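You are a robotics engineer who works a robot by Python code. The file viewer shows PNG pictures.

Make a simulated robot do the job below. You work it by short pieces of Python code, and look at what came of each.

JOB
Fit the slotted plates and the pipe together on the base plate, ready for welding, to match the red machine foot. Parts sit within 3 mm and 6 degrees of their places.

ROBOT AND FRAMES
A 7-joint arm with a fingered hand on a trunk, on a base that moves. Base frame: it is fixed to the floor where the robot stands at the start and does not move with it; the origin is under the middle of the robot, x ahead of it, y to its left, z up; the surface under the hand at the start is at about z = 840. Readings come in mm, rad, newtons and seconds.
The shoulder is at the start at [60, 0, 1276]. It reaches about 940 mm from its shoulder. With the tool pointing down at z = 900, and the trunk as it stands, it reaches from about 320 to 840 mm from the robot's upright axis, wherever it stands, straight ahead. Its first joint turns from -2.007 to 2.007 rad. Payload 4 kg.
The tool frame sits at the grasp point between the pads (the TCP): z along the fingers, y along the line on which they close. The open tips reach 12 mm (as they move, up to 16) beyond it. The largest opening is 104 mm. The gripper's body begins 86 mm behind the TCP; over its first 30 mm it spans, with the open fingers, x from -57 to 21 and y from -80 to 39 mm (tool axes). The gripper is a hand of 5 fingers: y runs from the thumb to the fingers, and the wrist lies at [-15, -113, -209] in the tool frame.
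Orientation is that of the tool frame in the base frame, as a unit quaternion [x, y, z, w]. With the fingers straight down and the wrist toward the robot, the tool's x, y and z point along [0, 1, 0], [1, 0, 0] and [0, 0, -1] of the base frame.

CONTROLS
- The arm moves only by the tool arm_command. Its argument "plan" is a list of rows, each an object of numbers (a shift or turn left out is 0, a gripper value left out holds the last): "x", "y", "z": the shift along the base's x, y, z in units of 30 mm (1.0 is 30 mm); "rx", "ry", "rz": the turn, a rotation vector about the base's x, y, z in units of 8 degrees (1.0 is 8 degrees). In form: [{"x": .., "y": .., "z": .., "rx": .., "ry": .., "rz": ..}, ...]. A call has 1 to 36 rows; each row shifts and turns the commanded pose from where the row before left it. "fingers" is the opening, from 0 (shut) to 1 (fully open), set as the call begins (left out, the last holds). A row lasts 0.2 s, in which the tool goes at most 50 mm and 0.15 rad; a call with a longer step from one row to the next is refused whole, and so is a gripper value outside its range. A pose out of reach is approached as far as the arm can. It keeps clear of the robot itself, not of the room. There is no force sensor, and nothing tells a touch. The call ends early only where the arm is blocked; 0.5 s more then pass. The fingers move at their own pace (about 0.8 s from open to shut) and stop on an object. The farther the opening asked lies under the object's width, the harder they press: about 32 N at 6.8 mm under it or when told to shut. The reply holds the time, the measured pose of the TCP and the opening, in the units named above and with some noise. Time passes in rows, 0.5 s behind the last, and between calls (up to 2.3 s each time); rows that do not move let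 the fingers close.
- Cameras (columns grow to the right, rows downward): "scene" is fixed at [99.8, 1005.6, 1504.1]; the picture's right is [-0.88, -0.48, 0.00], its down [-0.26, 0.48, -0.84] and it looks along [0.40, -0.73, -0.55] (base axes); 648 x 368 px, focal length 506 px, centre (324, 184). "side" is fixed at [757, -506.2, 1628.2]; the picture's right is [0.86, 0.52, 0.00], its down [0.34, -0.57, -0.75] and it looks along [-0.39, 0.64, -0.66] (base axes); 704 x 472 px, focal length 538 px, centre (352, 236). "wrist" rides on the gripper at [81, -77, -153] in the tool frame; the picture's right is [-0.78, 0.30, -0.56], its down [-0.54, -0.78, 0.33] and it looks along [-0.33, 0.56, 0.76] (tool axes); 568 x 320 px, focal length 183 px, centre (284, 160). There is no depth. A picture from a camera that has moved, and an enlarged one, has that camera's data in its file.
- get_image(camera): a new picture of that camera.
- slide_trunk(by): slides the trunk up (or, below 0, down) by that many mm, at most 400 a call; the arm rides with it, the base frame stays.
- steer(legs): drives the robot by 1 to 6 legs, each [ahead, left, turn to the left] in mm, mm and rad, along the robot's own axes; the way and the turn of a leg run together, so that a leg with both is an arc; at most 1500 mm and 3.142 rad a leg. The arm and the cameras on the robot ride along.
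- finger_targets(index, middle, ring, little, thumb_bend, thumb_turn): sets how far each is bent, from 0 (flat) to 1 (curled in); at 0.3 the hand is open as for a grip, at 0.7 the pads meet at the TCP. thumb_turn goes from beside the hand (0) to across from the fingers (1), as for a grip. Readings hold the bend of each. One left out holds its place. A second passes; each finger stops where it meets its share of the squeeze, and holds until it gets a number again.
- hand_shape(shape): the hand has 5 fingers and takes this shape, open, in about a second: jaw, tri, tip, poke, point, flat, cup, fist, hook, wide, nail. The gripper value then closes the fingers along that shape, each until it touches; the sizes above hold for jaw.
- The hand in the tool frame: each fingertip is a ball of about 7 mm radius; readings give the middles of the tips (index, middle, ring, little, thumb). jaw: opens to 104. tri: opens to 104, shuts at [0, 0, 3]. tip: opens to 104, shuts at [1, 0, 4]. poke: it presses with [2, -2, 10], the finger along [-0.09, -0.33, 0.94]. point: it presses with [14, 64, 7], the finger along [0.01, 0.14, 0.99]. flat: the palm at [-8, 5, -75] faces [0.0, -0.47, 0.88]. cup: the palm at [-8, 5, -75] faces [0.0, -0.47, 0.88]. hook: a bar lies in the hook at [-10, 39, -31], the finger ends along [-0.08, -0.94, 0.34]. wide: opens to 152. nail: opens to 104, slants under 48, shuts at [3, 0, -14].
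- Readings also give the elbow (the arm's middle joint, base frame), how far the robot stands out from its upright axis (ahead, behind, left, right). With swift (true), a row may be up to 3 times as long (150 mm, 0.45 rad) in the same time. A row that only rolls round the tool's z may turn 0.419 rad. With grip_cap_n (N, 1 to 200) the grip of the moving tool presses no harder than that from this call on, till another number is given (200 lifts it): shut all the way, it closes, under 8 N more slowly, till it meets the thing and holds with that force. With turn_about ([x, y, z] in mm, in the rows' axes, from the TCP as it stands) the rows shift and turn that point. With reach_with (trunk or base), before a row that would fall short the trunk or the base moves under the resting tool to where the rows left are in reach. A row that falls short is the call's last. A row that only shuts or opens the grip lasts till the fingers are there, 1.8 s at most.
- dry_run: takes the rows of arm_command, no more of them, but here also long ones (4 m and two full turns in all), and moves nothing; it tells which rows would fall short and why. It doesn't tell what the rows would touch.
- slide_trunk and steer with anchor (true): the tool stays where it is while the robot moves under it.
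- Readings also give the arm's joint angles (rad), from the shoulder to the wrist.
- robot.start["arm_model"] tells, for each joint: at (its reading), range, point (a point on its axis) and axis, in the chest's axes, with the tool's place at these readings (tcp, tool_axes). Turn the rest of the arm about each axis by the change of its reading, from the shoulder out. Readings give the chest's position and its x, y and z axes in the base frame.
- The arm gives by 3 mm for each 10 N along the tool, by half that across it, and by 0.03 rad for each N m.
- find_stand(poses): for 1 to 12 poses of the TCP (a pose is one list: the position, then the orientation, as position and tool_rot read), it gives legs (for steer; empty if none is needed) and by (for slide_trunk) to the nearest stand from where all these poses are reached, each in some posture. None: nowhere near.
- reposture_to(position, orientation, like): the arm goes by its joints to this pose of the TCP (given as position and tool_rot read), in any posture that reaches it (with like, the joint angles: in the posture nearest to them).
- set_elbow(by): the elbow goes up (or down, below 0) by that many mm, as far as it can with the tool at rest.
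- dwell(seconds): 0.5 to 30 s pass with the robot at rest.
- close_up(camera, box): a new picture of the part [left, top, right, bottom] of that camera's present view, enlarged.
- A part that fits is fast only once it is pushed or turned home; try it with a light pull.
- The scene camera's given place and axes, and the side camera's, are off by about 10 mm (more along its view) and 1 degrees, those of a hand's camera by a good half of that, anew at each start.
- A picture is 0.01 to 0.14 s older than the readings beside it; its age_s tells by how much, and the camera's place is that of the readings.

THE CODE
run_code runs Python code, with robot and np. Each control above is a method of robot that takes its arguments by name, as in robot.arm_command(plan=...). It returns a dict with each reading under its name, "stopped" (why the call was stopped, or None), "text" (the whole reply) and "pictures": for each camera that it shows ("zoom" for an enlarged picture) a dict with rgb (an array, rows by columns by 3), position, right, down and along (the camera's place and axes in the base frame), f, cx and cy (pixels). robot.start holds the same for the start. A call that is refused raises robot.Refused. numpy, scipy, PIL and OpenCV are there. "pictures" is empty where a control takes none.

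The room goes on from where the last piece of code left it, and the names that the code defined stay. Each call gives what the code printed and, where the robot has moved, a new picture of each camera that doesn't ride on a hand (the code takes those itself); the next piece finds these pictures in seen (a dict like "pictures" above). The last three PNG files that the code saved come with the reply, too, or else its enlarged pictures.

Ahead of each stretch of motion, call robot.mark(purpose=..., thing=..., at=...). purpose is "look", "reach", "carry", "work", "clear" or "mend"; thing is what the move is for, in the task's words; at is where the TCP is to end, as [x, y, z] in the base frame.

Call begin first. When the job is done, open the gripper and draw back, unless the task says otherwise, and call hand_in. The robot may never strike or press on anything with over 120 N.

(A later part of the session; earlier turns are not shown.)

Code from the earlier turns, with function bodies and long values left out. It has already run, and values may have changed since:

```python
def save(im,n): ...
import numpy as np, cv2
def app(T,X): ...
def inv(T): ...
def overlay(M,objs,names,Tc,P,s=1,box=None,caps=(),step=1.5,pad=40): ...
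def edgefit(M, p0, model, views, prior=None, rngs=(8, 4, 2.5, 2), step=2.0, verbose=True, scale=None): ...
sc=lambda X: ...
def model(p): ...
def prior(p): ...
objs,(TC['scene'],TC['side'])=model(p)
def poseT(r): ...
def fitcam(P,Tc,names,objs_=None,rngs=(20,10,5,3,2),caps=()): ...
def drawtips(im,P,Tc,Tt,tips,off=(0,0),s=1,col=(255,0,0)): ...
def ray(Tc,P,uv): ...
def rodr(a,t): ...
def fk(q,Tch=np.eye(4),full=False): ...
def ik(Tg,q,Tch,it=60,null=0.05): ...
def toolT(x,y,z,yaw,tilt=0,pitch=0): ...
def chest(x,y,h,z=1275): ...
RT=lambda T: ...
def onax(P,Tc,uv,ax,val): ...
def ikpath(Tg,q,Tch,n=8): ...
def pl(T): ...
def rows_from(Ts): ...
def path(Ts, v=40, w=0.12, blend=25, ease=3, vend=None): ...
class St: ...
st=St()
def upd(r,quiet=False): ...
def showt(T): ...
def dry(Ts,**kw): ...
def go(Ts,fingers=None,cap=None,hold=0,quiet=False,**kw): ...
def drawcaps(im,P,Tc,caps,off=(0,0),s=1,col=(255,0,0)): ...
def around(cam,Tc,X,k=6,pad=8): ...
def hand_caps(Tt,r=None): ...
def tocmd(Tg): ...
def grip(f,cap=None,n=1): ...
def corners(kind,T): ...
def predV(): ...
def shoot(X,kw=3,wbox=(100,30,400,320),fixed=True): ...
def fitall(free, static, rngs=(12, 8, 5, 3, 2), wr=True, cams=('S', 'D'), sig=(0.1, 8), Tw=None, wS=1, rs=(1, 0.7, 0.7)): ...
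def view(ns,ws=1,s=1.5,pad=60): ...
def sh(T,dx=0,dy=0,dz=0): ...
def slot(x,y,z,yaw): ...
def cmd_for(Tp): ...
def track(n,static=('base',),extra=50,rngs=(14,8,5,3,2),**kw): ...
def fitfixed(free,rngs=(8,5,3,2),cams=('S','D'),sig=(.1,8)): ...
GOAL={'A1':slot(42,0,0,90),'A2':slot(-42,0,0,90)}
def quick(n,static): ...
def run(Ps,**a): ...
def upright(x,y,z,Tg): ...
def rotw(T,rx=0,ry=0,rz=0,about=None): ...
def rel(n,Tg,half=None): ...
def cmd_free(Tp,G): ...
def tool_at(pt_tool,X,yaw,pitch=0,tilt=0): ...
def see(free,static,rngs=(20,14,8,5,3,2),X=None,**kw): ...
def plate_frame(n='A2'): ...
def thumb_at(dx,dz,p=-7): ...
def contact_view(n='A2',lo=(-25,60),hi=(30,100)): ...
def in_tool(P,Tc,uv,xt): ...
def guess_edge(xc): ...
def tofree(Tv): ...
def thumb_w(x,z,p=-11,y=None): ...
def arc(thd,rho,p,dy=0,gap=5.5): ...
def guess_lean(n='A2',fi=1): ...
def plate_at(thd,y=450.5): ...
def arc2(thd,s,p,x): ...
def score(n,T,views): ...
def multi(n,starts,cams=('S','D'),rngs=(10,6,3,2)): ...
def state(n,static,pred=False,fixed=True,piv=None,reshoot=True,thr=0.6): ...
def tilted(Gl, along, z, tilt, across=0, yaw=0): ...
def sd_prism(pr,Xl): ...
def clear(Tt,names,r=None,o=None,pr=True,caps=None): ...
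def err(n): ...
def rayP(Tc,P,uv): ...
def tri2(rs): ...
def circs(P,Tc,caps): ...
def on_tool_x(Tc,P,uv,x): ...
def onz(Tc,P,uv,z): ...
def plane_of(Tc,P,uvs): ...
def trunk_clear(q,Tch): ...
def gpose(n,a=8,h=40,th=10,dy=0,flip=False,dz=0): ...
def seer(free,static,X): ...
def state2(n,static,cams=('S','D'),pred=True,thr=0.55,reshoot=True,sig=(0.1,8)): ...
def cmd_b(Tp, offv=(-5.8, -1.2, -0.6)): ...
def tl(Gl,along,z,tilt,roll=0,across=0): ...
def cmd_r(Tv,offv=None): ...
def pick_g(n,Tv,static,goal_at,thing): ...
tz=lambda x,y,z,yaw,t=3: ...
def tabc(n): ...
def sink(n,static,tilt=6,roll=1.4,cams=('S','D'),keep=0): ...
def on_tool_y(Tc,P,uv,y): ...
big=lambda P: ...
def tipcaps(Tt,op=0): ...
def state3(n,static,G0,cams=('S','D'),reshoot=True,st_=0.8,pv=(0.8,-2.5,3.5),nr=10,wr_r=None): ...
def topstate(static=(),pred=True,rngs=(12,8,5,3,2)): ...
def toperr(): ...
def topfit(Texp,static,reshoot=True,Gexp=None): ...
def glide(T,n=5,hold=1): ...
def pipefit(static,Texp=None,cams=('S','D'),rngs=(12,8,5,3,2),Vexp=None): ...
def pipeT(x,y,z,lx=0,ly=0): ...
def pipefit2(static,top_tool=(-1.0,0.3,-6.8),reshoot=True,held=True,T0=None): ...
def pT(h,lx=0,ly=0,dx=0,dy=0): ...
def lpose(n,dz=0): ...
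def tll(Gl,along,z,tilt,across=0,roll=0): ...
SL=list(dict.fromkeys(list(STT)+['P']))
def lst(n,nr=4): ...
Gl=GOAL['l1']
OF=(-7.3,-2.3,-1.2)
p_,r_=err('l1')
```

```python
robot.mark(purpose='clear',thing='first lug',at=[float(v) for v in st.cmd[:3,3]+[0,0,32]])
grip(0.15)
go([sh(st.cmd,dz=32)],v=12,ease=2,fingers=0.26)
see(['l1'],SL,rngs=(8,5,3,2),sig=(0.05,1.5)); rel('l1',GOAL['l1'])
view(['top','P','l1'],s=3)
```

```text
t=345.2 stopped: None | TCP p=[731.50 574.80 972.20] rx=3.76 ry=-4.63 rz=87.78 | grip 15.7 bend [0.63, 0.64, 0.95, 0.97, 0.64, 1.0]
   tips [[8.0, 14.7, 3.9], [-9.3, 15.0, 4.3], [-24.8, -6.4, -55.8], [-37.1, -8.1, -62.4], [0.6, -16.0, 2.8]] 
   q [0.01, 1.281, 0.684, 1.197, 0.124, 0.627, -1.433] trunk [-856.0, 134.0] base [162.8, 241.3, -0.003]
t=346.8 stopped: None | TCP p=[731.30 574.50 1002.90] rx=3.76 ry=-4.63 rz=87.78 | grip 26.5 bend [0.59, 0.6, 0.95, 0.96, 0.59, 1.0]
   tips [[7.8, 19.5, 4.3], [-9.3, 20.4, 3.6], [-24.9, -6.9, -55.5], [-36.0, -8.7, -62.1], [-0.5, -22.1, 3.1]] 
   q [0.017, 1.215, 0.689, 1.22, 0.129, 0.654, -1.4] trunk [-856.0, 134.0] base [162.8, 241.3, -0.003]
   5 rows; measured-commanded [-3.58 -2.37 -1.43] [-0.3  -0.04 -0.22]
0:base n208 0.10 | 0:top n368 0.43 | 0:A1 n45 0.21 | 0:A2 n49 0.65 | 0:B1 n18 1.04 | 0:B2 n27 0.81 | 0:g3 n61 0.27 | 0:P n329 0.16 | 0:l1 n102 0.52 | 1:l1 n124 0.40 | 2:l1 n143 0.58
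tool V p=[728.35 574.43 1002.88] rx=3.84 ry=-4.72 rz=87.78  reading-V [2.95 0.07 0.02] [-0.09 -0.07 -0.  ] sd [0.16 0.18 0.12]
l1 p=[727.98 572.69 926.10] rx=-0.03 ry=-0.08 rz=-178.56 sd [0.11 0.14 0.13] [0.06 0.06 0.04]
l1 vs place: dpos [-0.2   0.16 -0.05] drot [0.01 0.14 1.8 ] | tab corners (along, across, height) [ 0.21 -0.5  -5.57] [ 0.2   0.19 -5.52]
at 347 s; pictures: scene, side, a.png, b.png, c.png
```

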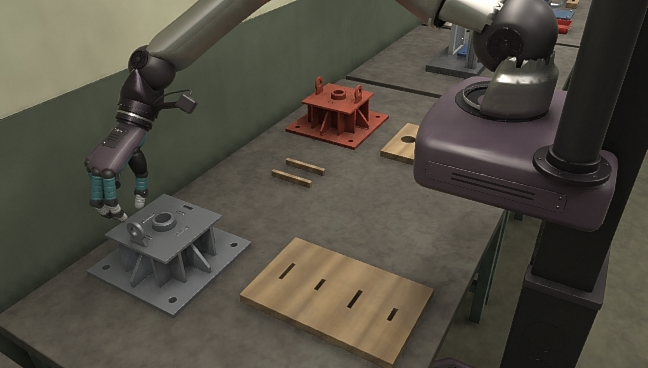

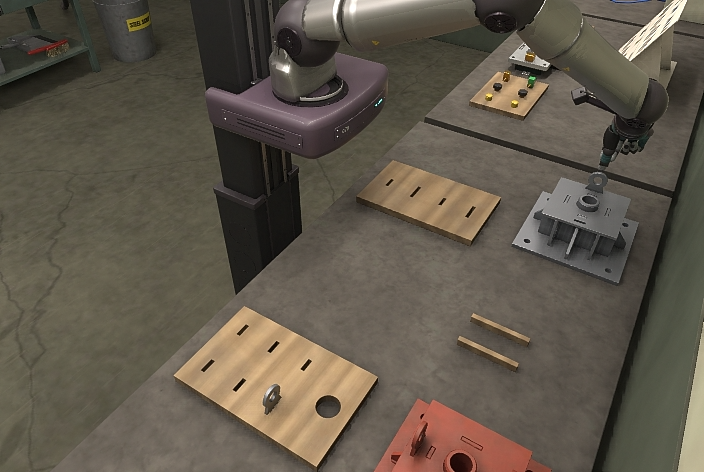

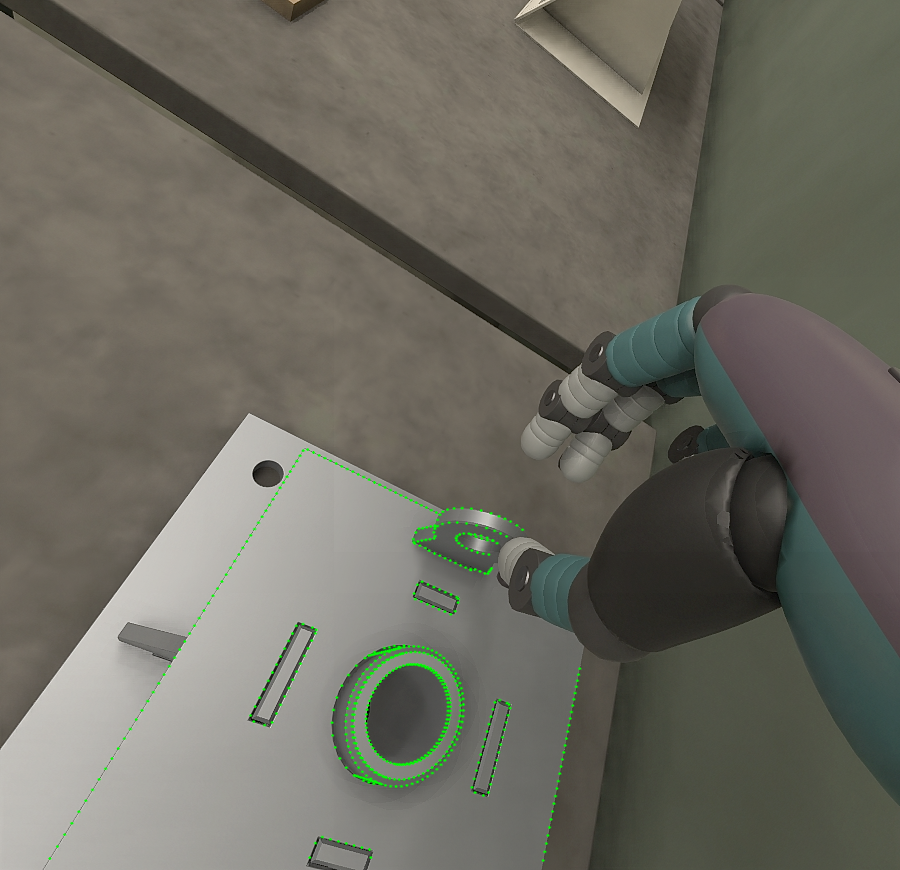

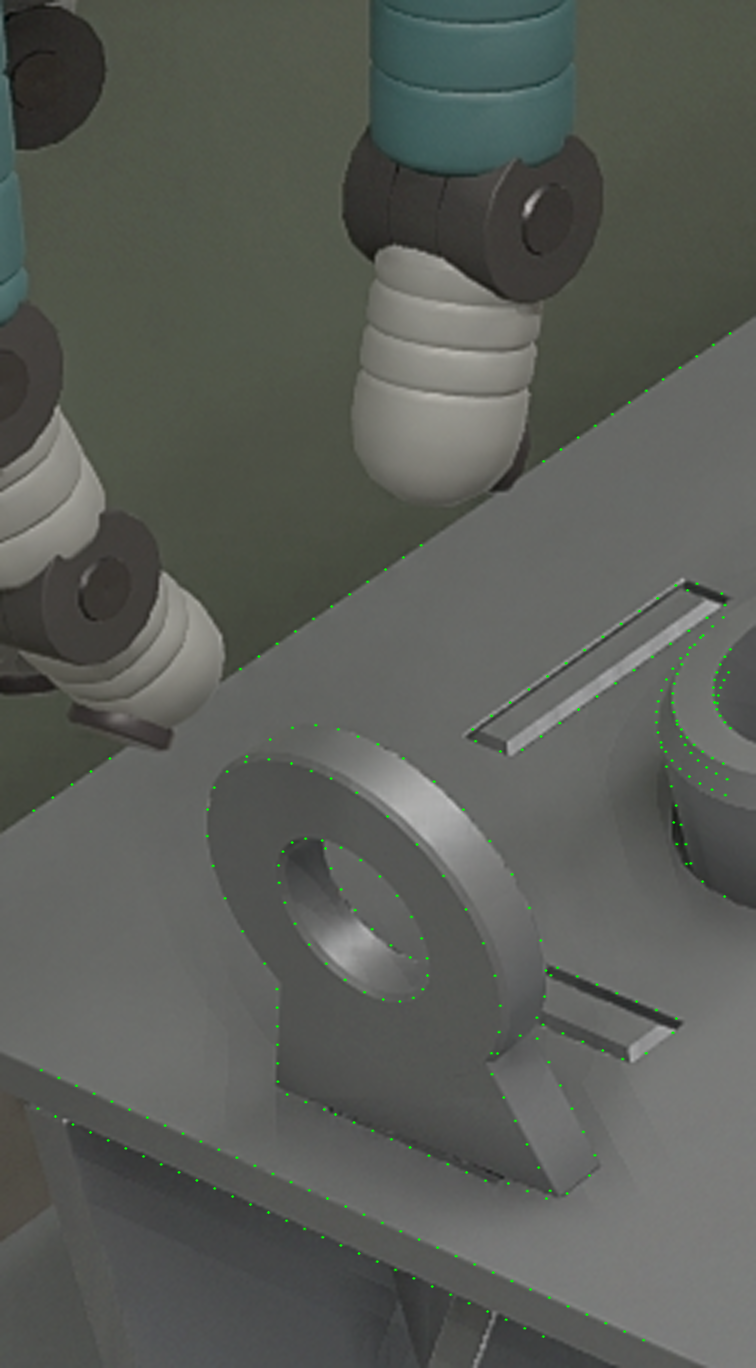

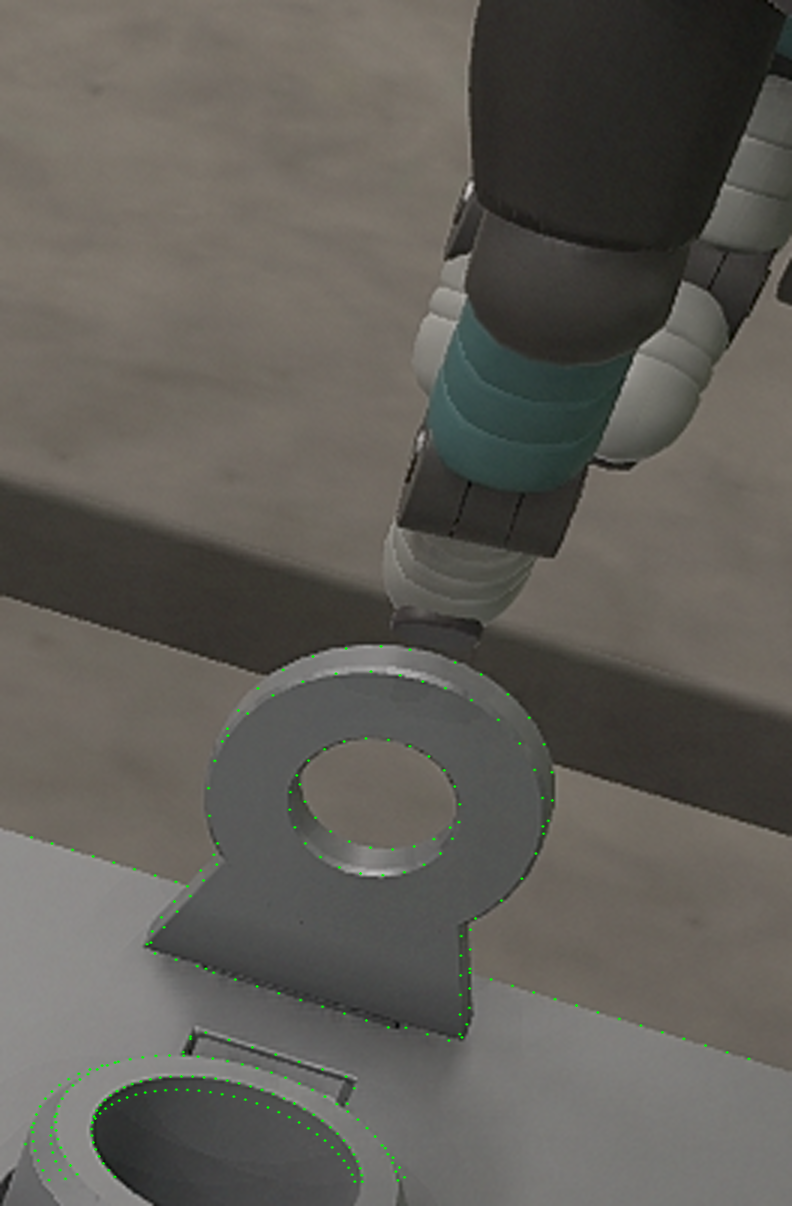

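```python
Tg=lpose('l2'); G0=inv(Tg)@objs['l2'][1]
ORK=(-4.8,-4.8,-1.0)
H=cmd_r(lpose('l2',20),ORK); mid=sh(H,dx=25,dy=55,dz=28)
W=[sh(st.cmd,dx=-25,dy=-55,dz=6),mid,H]
dry(W,v=40,w=.12,ease=3,blend=30)
Wall=W+[cmd_r(Tg,ORK),sh(H,dz=30),tocmd(sh(GOAL['l2']@inv(G0),dz=30)),tocmd(GOAL['l2']@inv(G0))]
print(robot.dry_run(plan=rows_from([st.cmd]+Wall))['text'])
for P_ in path([st.cmd]+W,v=40,w=.12,ease=3,blend=30):
    Tv=P_.copy(); Tv[:3,3]+=(-6,-3,-1); c=clear(Tv,['top','P','l1','l2','rbase'],pr=False); print(np.round(Tv[:3,3]),{k:round(v) for k,v in c.items() if v<80})
```

```text
23 rows: every row is in reach
fingertips at the last pose, as now bent (base frame): [[440.0, -169.0, 918.0], [441.0, -186.0, 918.0], [412.0, -201.0, 977.0], [411.0, -212.0, 984.0], [398.0, -176.0, 919.0]]
every row is in reach
fingertips at the last pose, as now bent (base frame): [[722.0, 469.0, 967.0], [739.0, 470.0, 967.0], [755.0, 442.0, 1026.0], [766.0, 441.0, 1033.0], [730.0, 427.0, 968.0]]
[ 729.  574. 1003.] {'top': 63, 'P': 52, 'l1': 22}
[ 725.  564. 1004.] {'top': 64, 'P': 50, 'l1': 22}
[ 715.  543. 1007.] {'top': 66, 'P': 51, 'l1': 24}
[ 700.  509. 1008.] {'top': 68, 'P': 55, 'l1': 45}
[ 685.  472. 1005.] {'top': 65, 'P': 55, 'l1': 72}
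[ 670.  435. 1002.] {'top': 64, 'P': 70}
[655. 398. 998.] {'top': 63}
[640. 361. 995.] {'top': 77}
[625. 324. 991.] {}
[609. 288. 988.] {}
[594. 251. 984.] {}
[579. 214. 981.] {}
[564. 177. 978.] {}
[549. 140. 974.] {}
[534. 104. 971.] {}
[519.  67. 967.] {}
[504.  30. 964.] {}
[489.  -7. 961.] {}
[474. -44. 957.] {}
[459. -81. 954.] {}
[ 444. -117.  950.] {'l2': 58}
[ 430. -149.  936.] {'l2': 28}
[ 421. -168.  926.] {'l2': 16}
[ 417. -177.  922.] {'l2': 13}
at 347 s; pictures: scene, side
```

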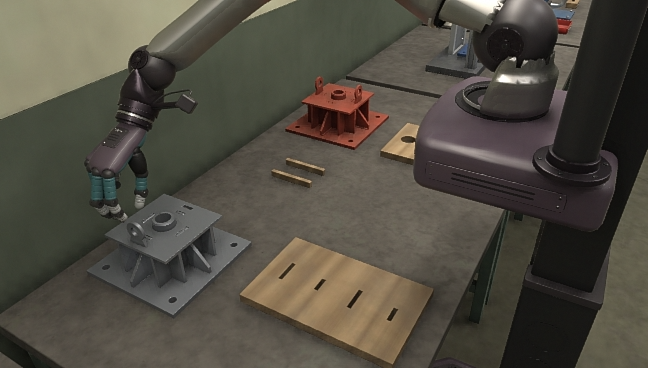

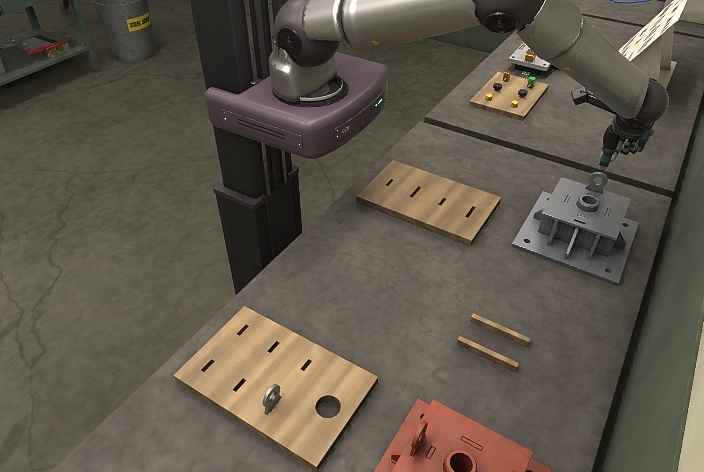

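```python
robot.mark(purpose='reach',thing='second lug',at=[float(v) for v in cmd_r(Tg,ORK)[:3,3]])
go(W,v=40,w=.12,ease=3,blend=30)
off=np.array([1.6,3.6,1.0])
seer([],['r','l2','rbase'],corners(*objs['l2']))
print('V - wanted',st.V[:3,3]-lpose('l2',20)[:3,3])
view(['r','l2','rbase'],s=2)
```

```text
t=352.6 stopped: None | TCP p=[419.90 -176.00 922.20] rx=0.33 ry=-0.16 rz=-0.65 | grip 26.5 bend [0.59, 0.6, 0.95, 0.96, 0.59, 1.0]
   tips [[7.8, 19.5, 4.3], [-9.3, 20.4, 3.6], [-24.9, -6.9, -55.5], [-36.0, -8.7, -62.1], [-0.5, -22.1, 3.1]] 
   q [1.878, 1.197, 0.656, 1.693, 0.129, 0.358, -1.709] trunk [-856.0, 134.0] base [162.8, 241.3, -0.003]
   23 rows; measured-commanded [-3.26 -1.76 -0.7 ] [ 0.33  0.03 -0.04]
0:r n285 0.06 | 0:l2 n107 0.46 | 0:rbase n1155 0.29
tool V p=[418.04 -179.70 922.10] rx=0.40 ry=-0.15 rz=-0.68  reading-V [1.86 3.7  0.1 ] [-0.08 -0.01  0.03] sd [0.17 0.15 0.12]
V - wanted [-0.32 -0.66  0.2 ]
at 353 s; pictures: scene, side, a.png, b.png, c.png
```

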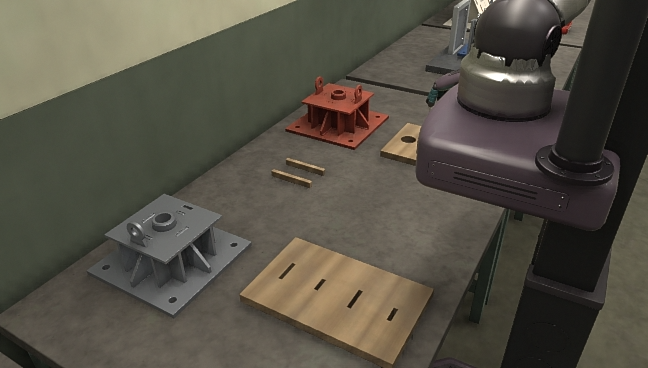

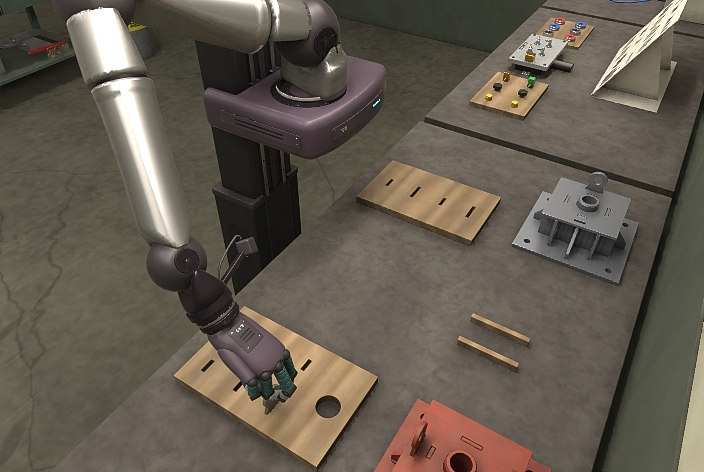

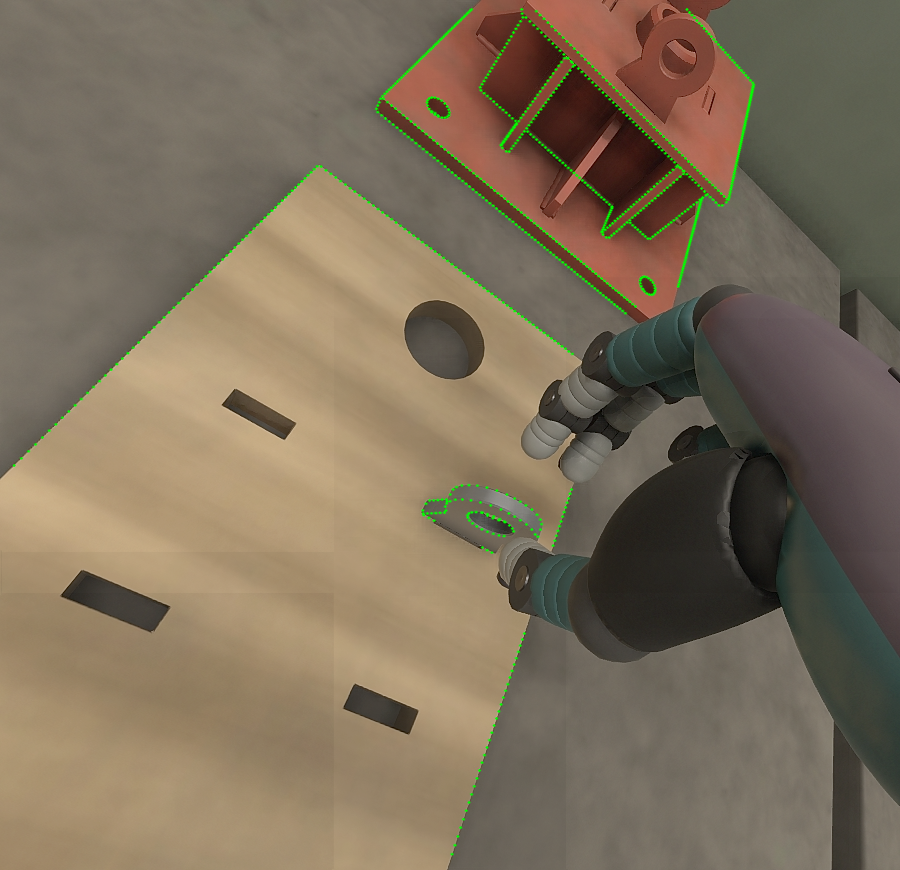

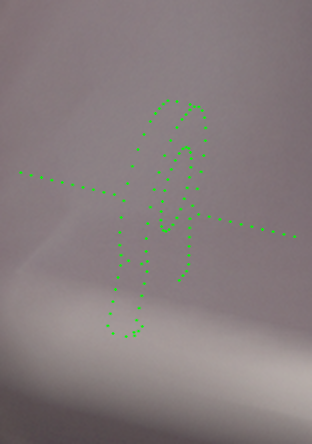

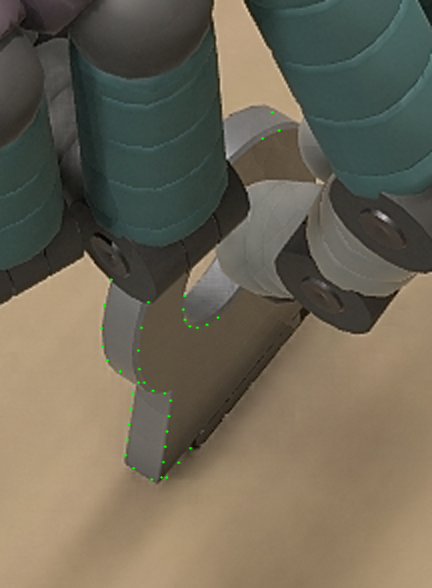

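```python
Tg=sh(lpose('l2',-0.6),dx=0.8)
go([tocmd(Tg)],v=12,ease=2,fingers=0.17)
off=np.array([1.8,3.6,0.6])
def fitr():
    shoot(corners(*objs['l2'])); fitall([],['r','rbase'],rngs=(16,10,6,3,2),cams=())
fitr()
d=st.V[:3,3]-Tg[:3,3]; print('V - wanted',d)
if abs(d[1])<1.6 and -1.5<d[2]<1.6 and abs(d[0])<2.5:
    grip(0.01,cap=6)
    fitr(); st.G=inv(st.V)@objs['l2'][1]
    state3('l2',['r','rbase'],st.G.copy(),cams=('D',),reshoot=False,pv=(0.2,-2,3.5),nr=4)
    pp=app(inv(st.G),[0.2,-2,3.5])
    if st.score>.55 and abs(pp[0])<2 and 38.5<pp[2]<42.5 and st.r['grip_width']<5:
        robot.mark(purpose='carry',thing='second lug',at=[734.0,451.0,972.0])
        go([sh(st.cmd,dz=16)],v=5,ease=2)
        state3('l2',['r','rbase'],st.G.copy(),cams=('D',),pv=(0.2,-2,3.5),nr=6)
view(['r','l2'],s=3)
```

```text
t=353.9 stopped: None | TCP p=[421.00 -176.00 901.10] rx=-0.16 ry=-0.00 rz=-0.73 | grip 16.4 bend [0.63, 0.63, 0.96, 0.97, 0.64, 1.0]
   tips [[7.7, 16.0, 4.1], [-9.0, 16.4, 4.6], [-24.7, -6.5, -56.0], [-36.2, -8.9, -62.5], [-0.8, -16.1, 2.5]] 
   q [1.871, 1.251, 0.648, 1.677, 0.113, 0.318, -1.728] trunk [-856.0, 134.0] base [162.8, 241.3, -0.003]
   4 rows; measured-commanded [-3.28 -2.42 -0.99] [0.25 0.05 0.03]
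0:r n272 0.08 | 0:rbase n1067 0.30
tool V p=[419.65 -178.36 900.49] rx=-0.25 ry=0.05 rz=-0.71  reading-V [1.35 2.36 0.61] [ 0.08 -0.06 -0.02] sd [0.18 0.21 0.12]
V - wanted [ 0.49  0.68 -0.8 ]
t=355.2 stopped: None | TCP p=[421.10 -176.00 901.40] rx=-0.08 ry=-0.08 rz=-0.73 | grip 0.0 bend [0.66, 0.7, 0.97, 0.98, 0.7, 1.0]
   tips [[8.7, 4.5, 5.2], [-9.4, 7.3, 4.1], [-24.9, -7.2, -58.4], [-36.1, -8.1, -64.5], [0.6, -10.9, 3.9]] 
   q [1.871, 1.251, 0.648, 1.679, 0.113, 0.318, -1.728] trunk [-856.0, 134.0] base [162.8, 241.3, -0.003]
0:r n267 0.07 | 0:rbase n1072 0.31
tool V p=[419.87 -178.25 900.70] rx=-0.22 ry=0.03 rz=-0.74  reading-V [1.23 2.25 0.7 ] [ 0.13 -0.11  0.01] sd [0.18 0.21 0.12]
scores [0.71 0.71 0.71 0.66] sd [0.12 0.08 0.15]
tool V p=[419.88 -178.25 900.70] rx=-0.22 ry=0.03 rz=-0.74 | l2 p=[417.34 -179.01 857.75] rx=-0.32 ry=-0.30 rz=93.30
in hand p=[-0.63 -2.51 42.95] rx=179.63 ry=0.51 rz=-4.05  change [-0.32  0.3  -4.14] [-0.38 -0.29  0.14]  pinch at [ 1.14 -0.82 39.44]
t=356.7 stopped: None | TCP p=[420.30 -176.20 916.50] rx=-0.16 ry=-0.00 rz=-0.73 | grip 0.0 bend [0.67, 0.69, 1.0, 1.0, 0.7, 1.0]
   tips [[9.2, 3.8, 4.9], [-8.5, 7.9, 3.3], [-25.7, -5.1, -66.2], [-37.1, -6.0, -70.8], [-0.9, -11.4, 4.9]] 
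   q [1.874, 1.21, 0.656, 1.698, 0.119, 0.332, -1.71] trunk [-856.0, 134.0] base [162.8, 241.3, -0.003]
   5 rows; measured-commanded [-3.98 -2.62 -1.59] [0.25 0.05 0.03]
scores [0.76 0.76 0.49 0.4  0.4  0.38] sd [0.12 0.08 0.13]
tool V p=[420.05 -178.78 916.70] rx=-0.28 ry=0.05 rz=-0.70 | l2 p=[417.21 -177.96 873.24] rx=0.29 ry=-2.83 rz=99.77
in hand p=[1.00 -2.82 43.46] rx=-179.80 ry=3.10 rz=-10.48  change [ 0.89  2.5  -6.45] [0.   0.3  0.52]  pinch at [ 1.22 -0.52 39.96]
at 357 s; pictures: scene, side, a.png, b.png, c.png
```

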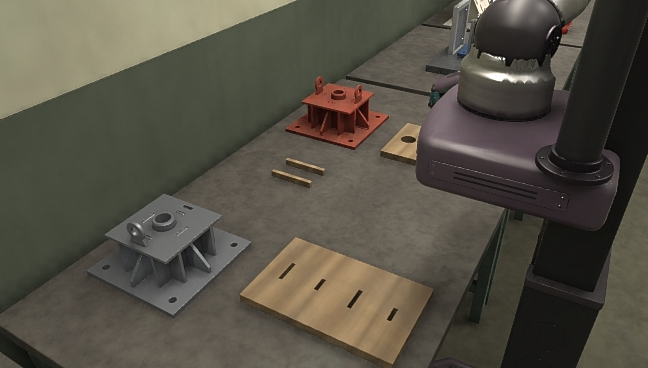

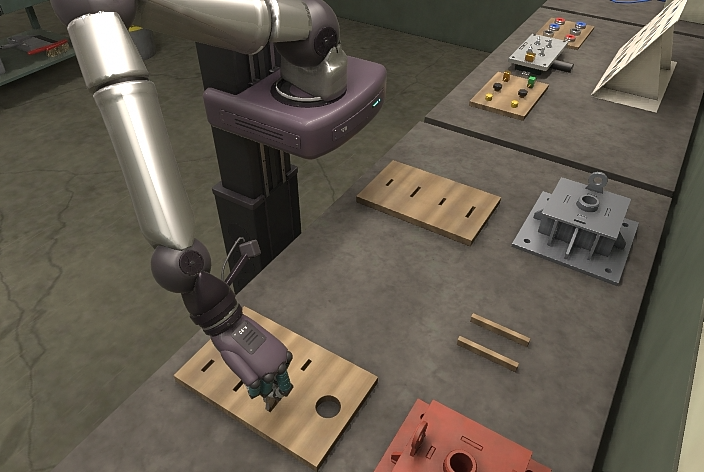

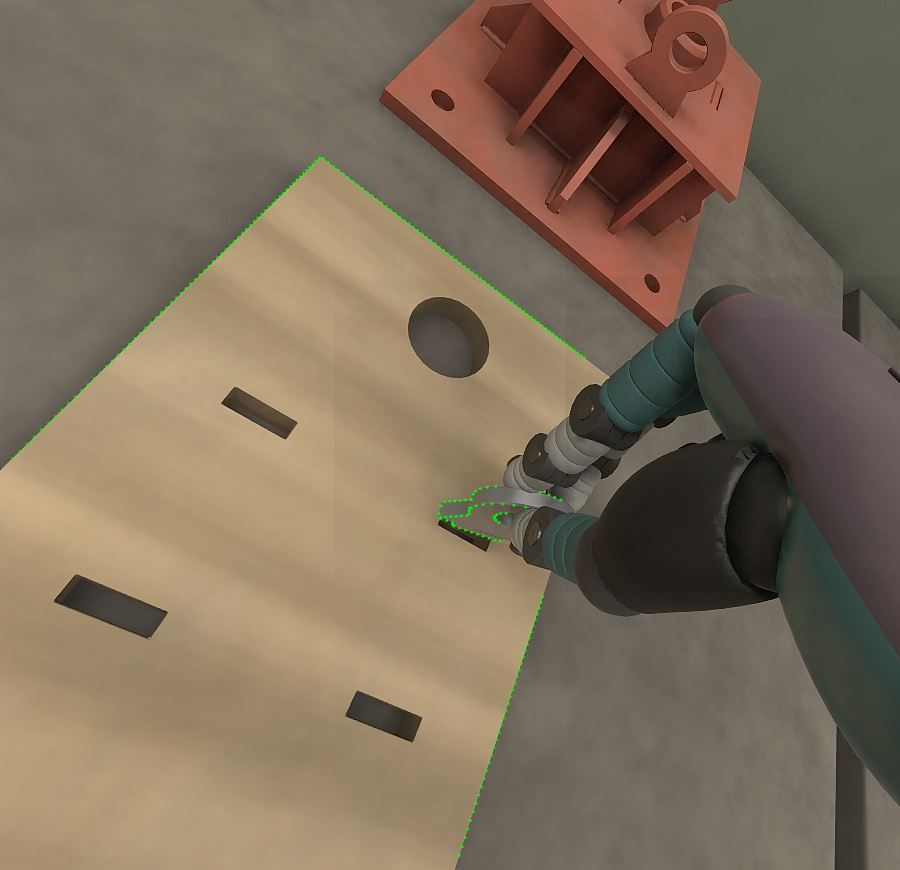

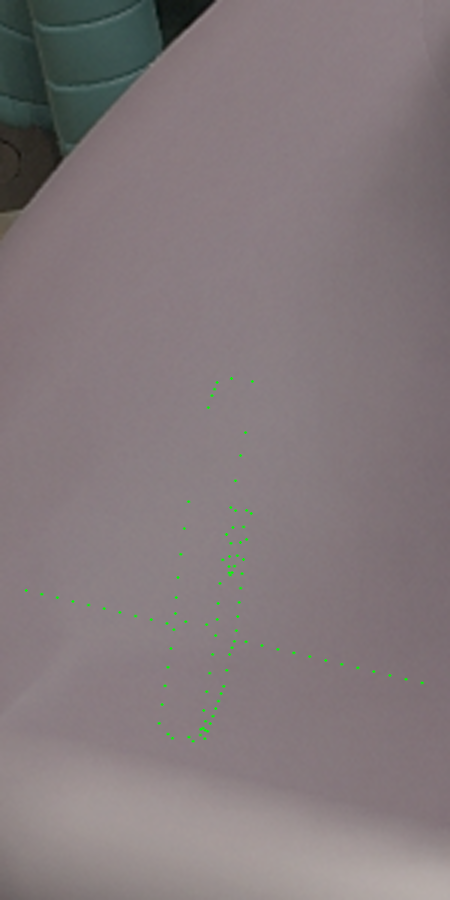

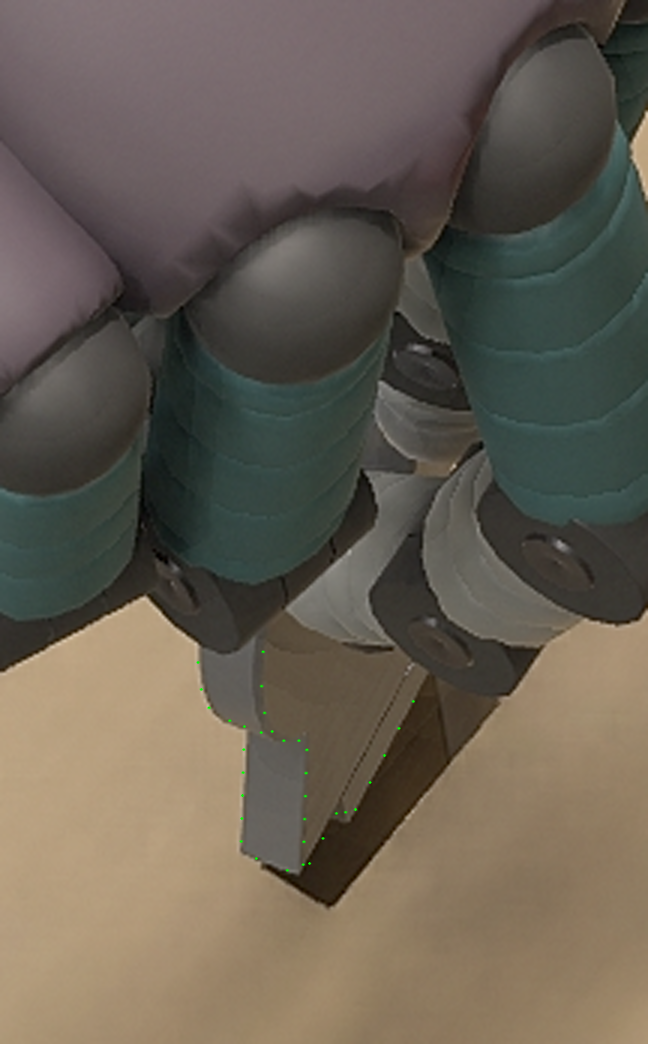

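```python
r=robot.dwell(seconds=1.5); upd(r)
state3('l2',['r','rbase'],st.G.copy(),cams=('D',),pv=(0.2,-2,3.5),nr=4)
z=robot.close_up(camera='wrist',box=[235,150,330,235])['pictures']['zoom']; save(z['rgb'],'a.png')
z=robot.close_up(camera='side',box=[230,350,320,425])['pictures']['zoom']; save(z['rgb'],'b.png')
for i in (0,1,4): print(i,app(inv(st.G),st.r['fingertips'][i]))
```

```text
t=358.2 stopped: None | TCP p=[420.30 -176.10 916.40] rx=-0.16 ry=-0.00 rz=-0.73 | grip 0.0 bend [0.66, 0.69, 1.0, 1.0, 0.7, 1.0]
   tips [[9.2, 3.8, 4.9], [-8.5, 7.9, 3.3], [-25.2, -3.6, -64.7], [-37.1, -6.0, -70.8], [0.2, -9.5, 4.1]] 
   q [1.874, 1.21, 0.656, 1.698, 0.119, 0.332, -1.71] trunk [-856.0, 134.0] base [162.8, 241.3, -0.003]
scores [0.77 0.77 0.77 0.46] sd [0.11 0.08 0.12]
tool V p=[420.15 -178.52 916.69] rx=-0.23 ry=0.04 rz=-0.70 | l2 p=[417.58 -177.80 873.02] rx=0.39 ry=-2.58 rz=98.08
in hand p=[0.87 -2.55 43.68] rx=-179.68 ry=2.81 rz=-8.78  change [ 0.07 -0.31  1.69] [0.06 0.3  0.21]  pinch at [ 1.23 -0.22 40.17]
0 [ 9.16 -7.33 38.42]
1 [-8.86 -8.67 40.91]
4 [ 2.34  7.19 39.47]
at 358 s; pictures: scene, side, a.png, b.png
```

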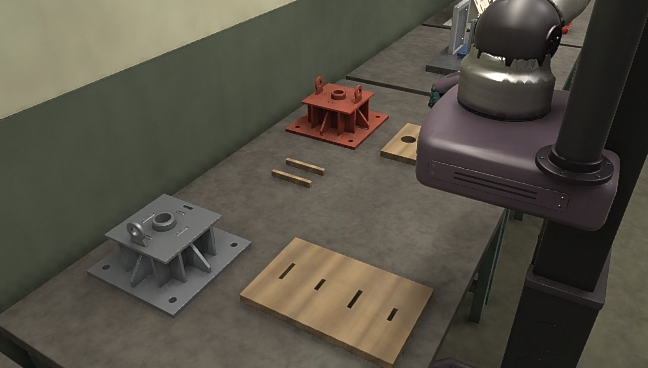

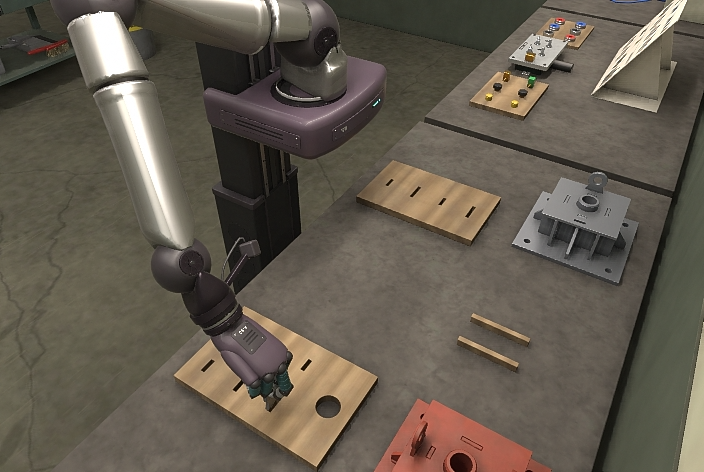

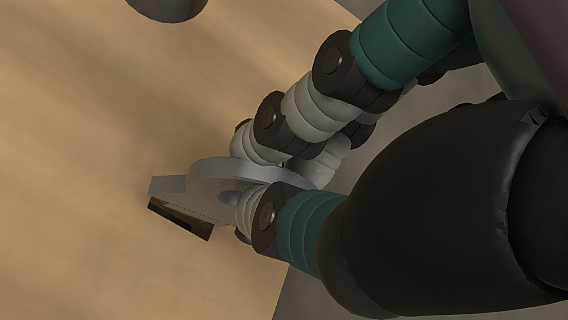

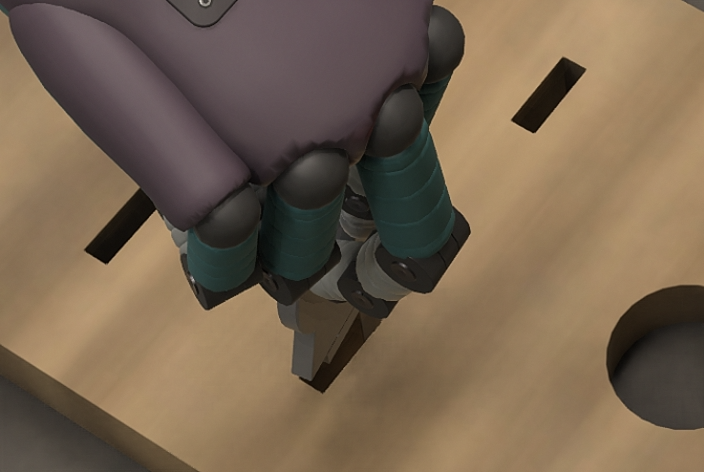

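```python
Gl=GOAL['l2']; OB=(-6.4,-2.4,-1.2)
Hh=cmd_b(tll(Gl,-1,16,-5.5),OB)
W=[sh(st.cmd,dx=8,dy=18,dz=35),sh(Hh,dx=-22,dy=-42,dz=30),Hh]
out=dry(W,v=32,w=.1,ease=4,blend=25)
for P_ in path([st.cmd]+W,v=32,w=.1,ease=4,blend=25):
    Tv=P_.copy(); Tv[:3,3]+=OB; L=Tv@st.G
    pts=app(L,np.array([[x,0,z] for x,z in ((-18.5,0),(18.5,0),(-11,-5.5),(11,-5.5),(0,-5.5))]))
    c=clear(Tv,['top','P','rbase','r'],pr=False,caps=[(p_,3) for p_ in pts]); c2=clear(Tv,['top','P','l1','rbase'],pr=False)
    if min(list(c.values())+list(c2.values()))<70: print(showt(Tv),{k:round(v) for k,v in c.items() if v<70},{k:round(v) for k,v in c2.items() if v<70})
print(clear(Gl@inv(st.G),['top','P','l1']))
```

```text
26 rows: every row is in reach
fingertips at the last pose, as now bent (base frame): [[719.0, 456.0, 980.0], [737.0, 457.0, 983.0], [740.0, 442.0, 1053.0], [751.0, 438.0, 1061.0], [725.0, 440.0, 981.0]]
p=[417.88 -175.98 916.89] rx=-0.41 ry=-0.05 rz=-0.76 {'r': 6} {}
p=[419.31 -172.75 923.16] rx=-0.41 ry=-0.05 rz=-0.76 {'r': 13} {}
p=[422.35 -165.92 936.38] rx=-0.41 ry=-0.05 rz=-0.76 {'r': 26} {}
p=[428.60 -152.42 951.21] rx=-0.47 ry=-0.13 rz=0.14 {'r': 41} {}
p=[441.77 -125.21 955.57] rx=-0.74 ry=-0.45 rz=3.95 {'r': 45} {}
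p=[455.66 -96.57 958.79] rx=-1.05 ry=-0.77 rz=8.06 {'r': 48} {}
p=[469.55 -67.94 962.00] rx=-1.39 ry=-1.06 rz=12.18 {'r': 52} {}
p=[483.44 -39.30 965.22] rx=-1.74 ry=-1.34 rz=16.30 {'r': 55} {}
p=[497.33 -10.67 968.44] rx=-2.12 ry=-1.58 rz=20.43 {'r': 63} {}
p=[691.77 390.21 1013.45] rx=-8.14 ry=-1.83 rz=78.26 {'top': 57} {}
p=[704.85 416.51 1009.57] rx=-8.39 ry=-1.70 rz=80.86 {'top': 37} {}
p=[713.96 433.94 997.51] rx=-8.39 ry=-1.69 rz=80.92 {'top': 19, 'P': 56} {'top': 57, 'P': 65}
p=[719.92 445.32 989.38] rx=-8.39 ry=-1.69 rz=80.92 {'top': 10, 'P': 43} {'top': 49, 'P': 51}
p=[722.74 450.70 985.53] rx=-8.39 ry=-1.69 rz=80.92 {'top': 7, 'P': 38} {'top': 45, 'P': 45}
   top clear 29.9 at sphere 14 [9. 4. 5.]
   P clear 32.5 at sphere 26 [-8. 19. -4.]
   l1 clear 78.9 at sphere 19 [ -8.  36. -30.]
{'top': np.float64(29.915494296877), 'P': np.float64(32.51033965900315), 'l1': np.float64(78.91390264875231)}
at 358 s; pictures: scene, side
```

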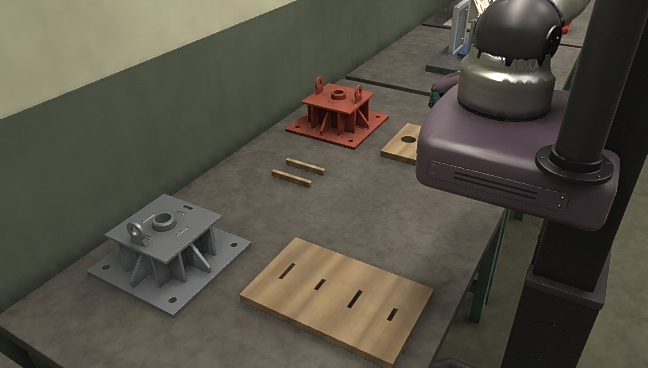

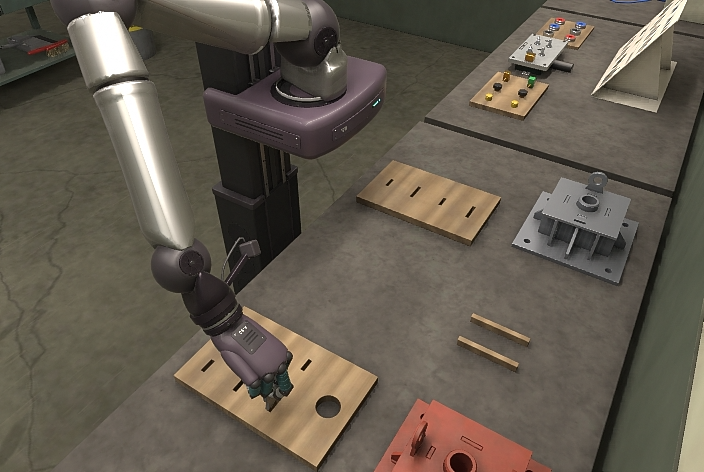

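```python
go(W,v=32,w=.1,ease=4,blend=25)
off=np.array([2.6,0.4,0.5])
SL=SL+['l1']
lst('l2',nr=8)
view(['top','P','l1','l2'],s=3)
```

```text
t=364.7 stopped: None | TCP p=[727.40 450.30 986.50] rx=-8.39 ry=-1.58 rz=81.03 | grip 0.0 bend [0.66, 0.69, 1.0, 1.0, 0.7, 1.0]
   tips [[8.3, 5.0, 5.0], [-8.5, 7.9, 3.3], [-25.2, -3.6, -64.7], [-37.1, -6.0, -70.8], [0.2, -9.5, 4.1]] 
   q [0.293, 1.093, 0.695, 1.607, 0.124, 0.298, -1.585] trunk [-856.0, 134.0] base [162.8, 241.3, -0.003]
   26 rows; measured-commanded [-1.74 -2.8  -0.23] [-0.11  0.02  0.1 ]
scores [0.67 0.67 0.67 0.67 0.67 0.67 0.67 0.42] sd [0.07 0.07 0.05]
tool V p=[724.33 450.20 985.40] rx=-8.37 ry=-1.49 rz=80.97 | l2 p=[729.57 447.90 941.79] rx=0.16 ry=6.17 rz=176.93
in hand p=[0.87 -2.58 43.90] rx=-179.24 ry=2.31 rz=-6.09  change [ 0.37 -0.56  2.67] [0.36 0.21 0.22]  pinch at [ 0.9   0.03 40.4 ]
l2 vs place: dpos [ 2.18 -0.62 15.67] drot [-0.29 -6.12 -2.71] | tab corners (along, across, height) [-2.7   1.18 11.37] [-2.85  0.15  9.03]
at 365 s; pictures: scene, side, a.png, b.png, c.png
```

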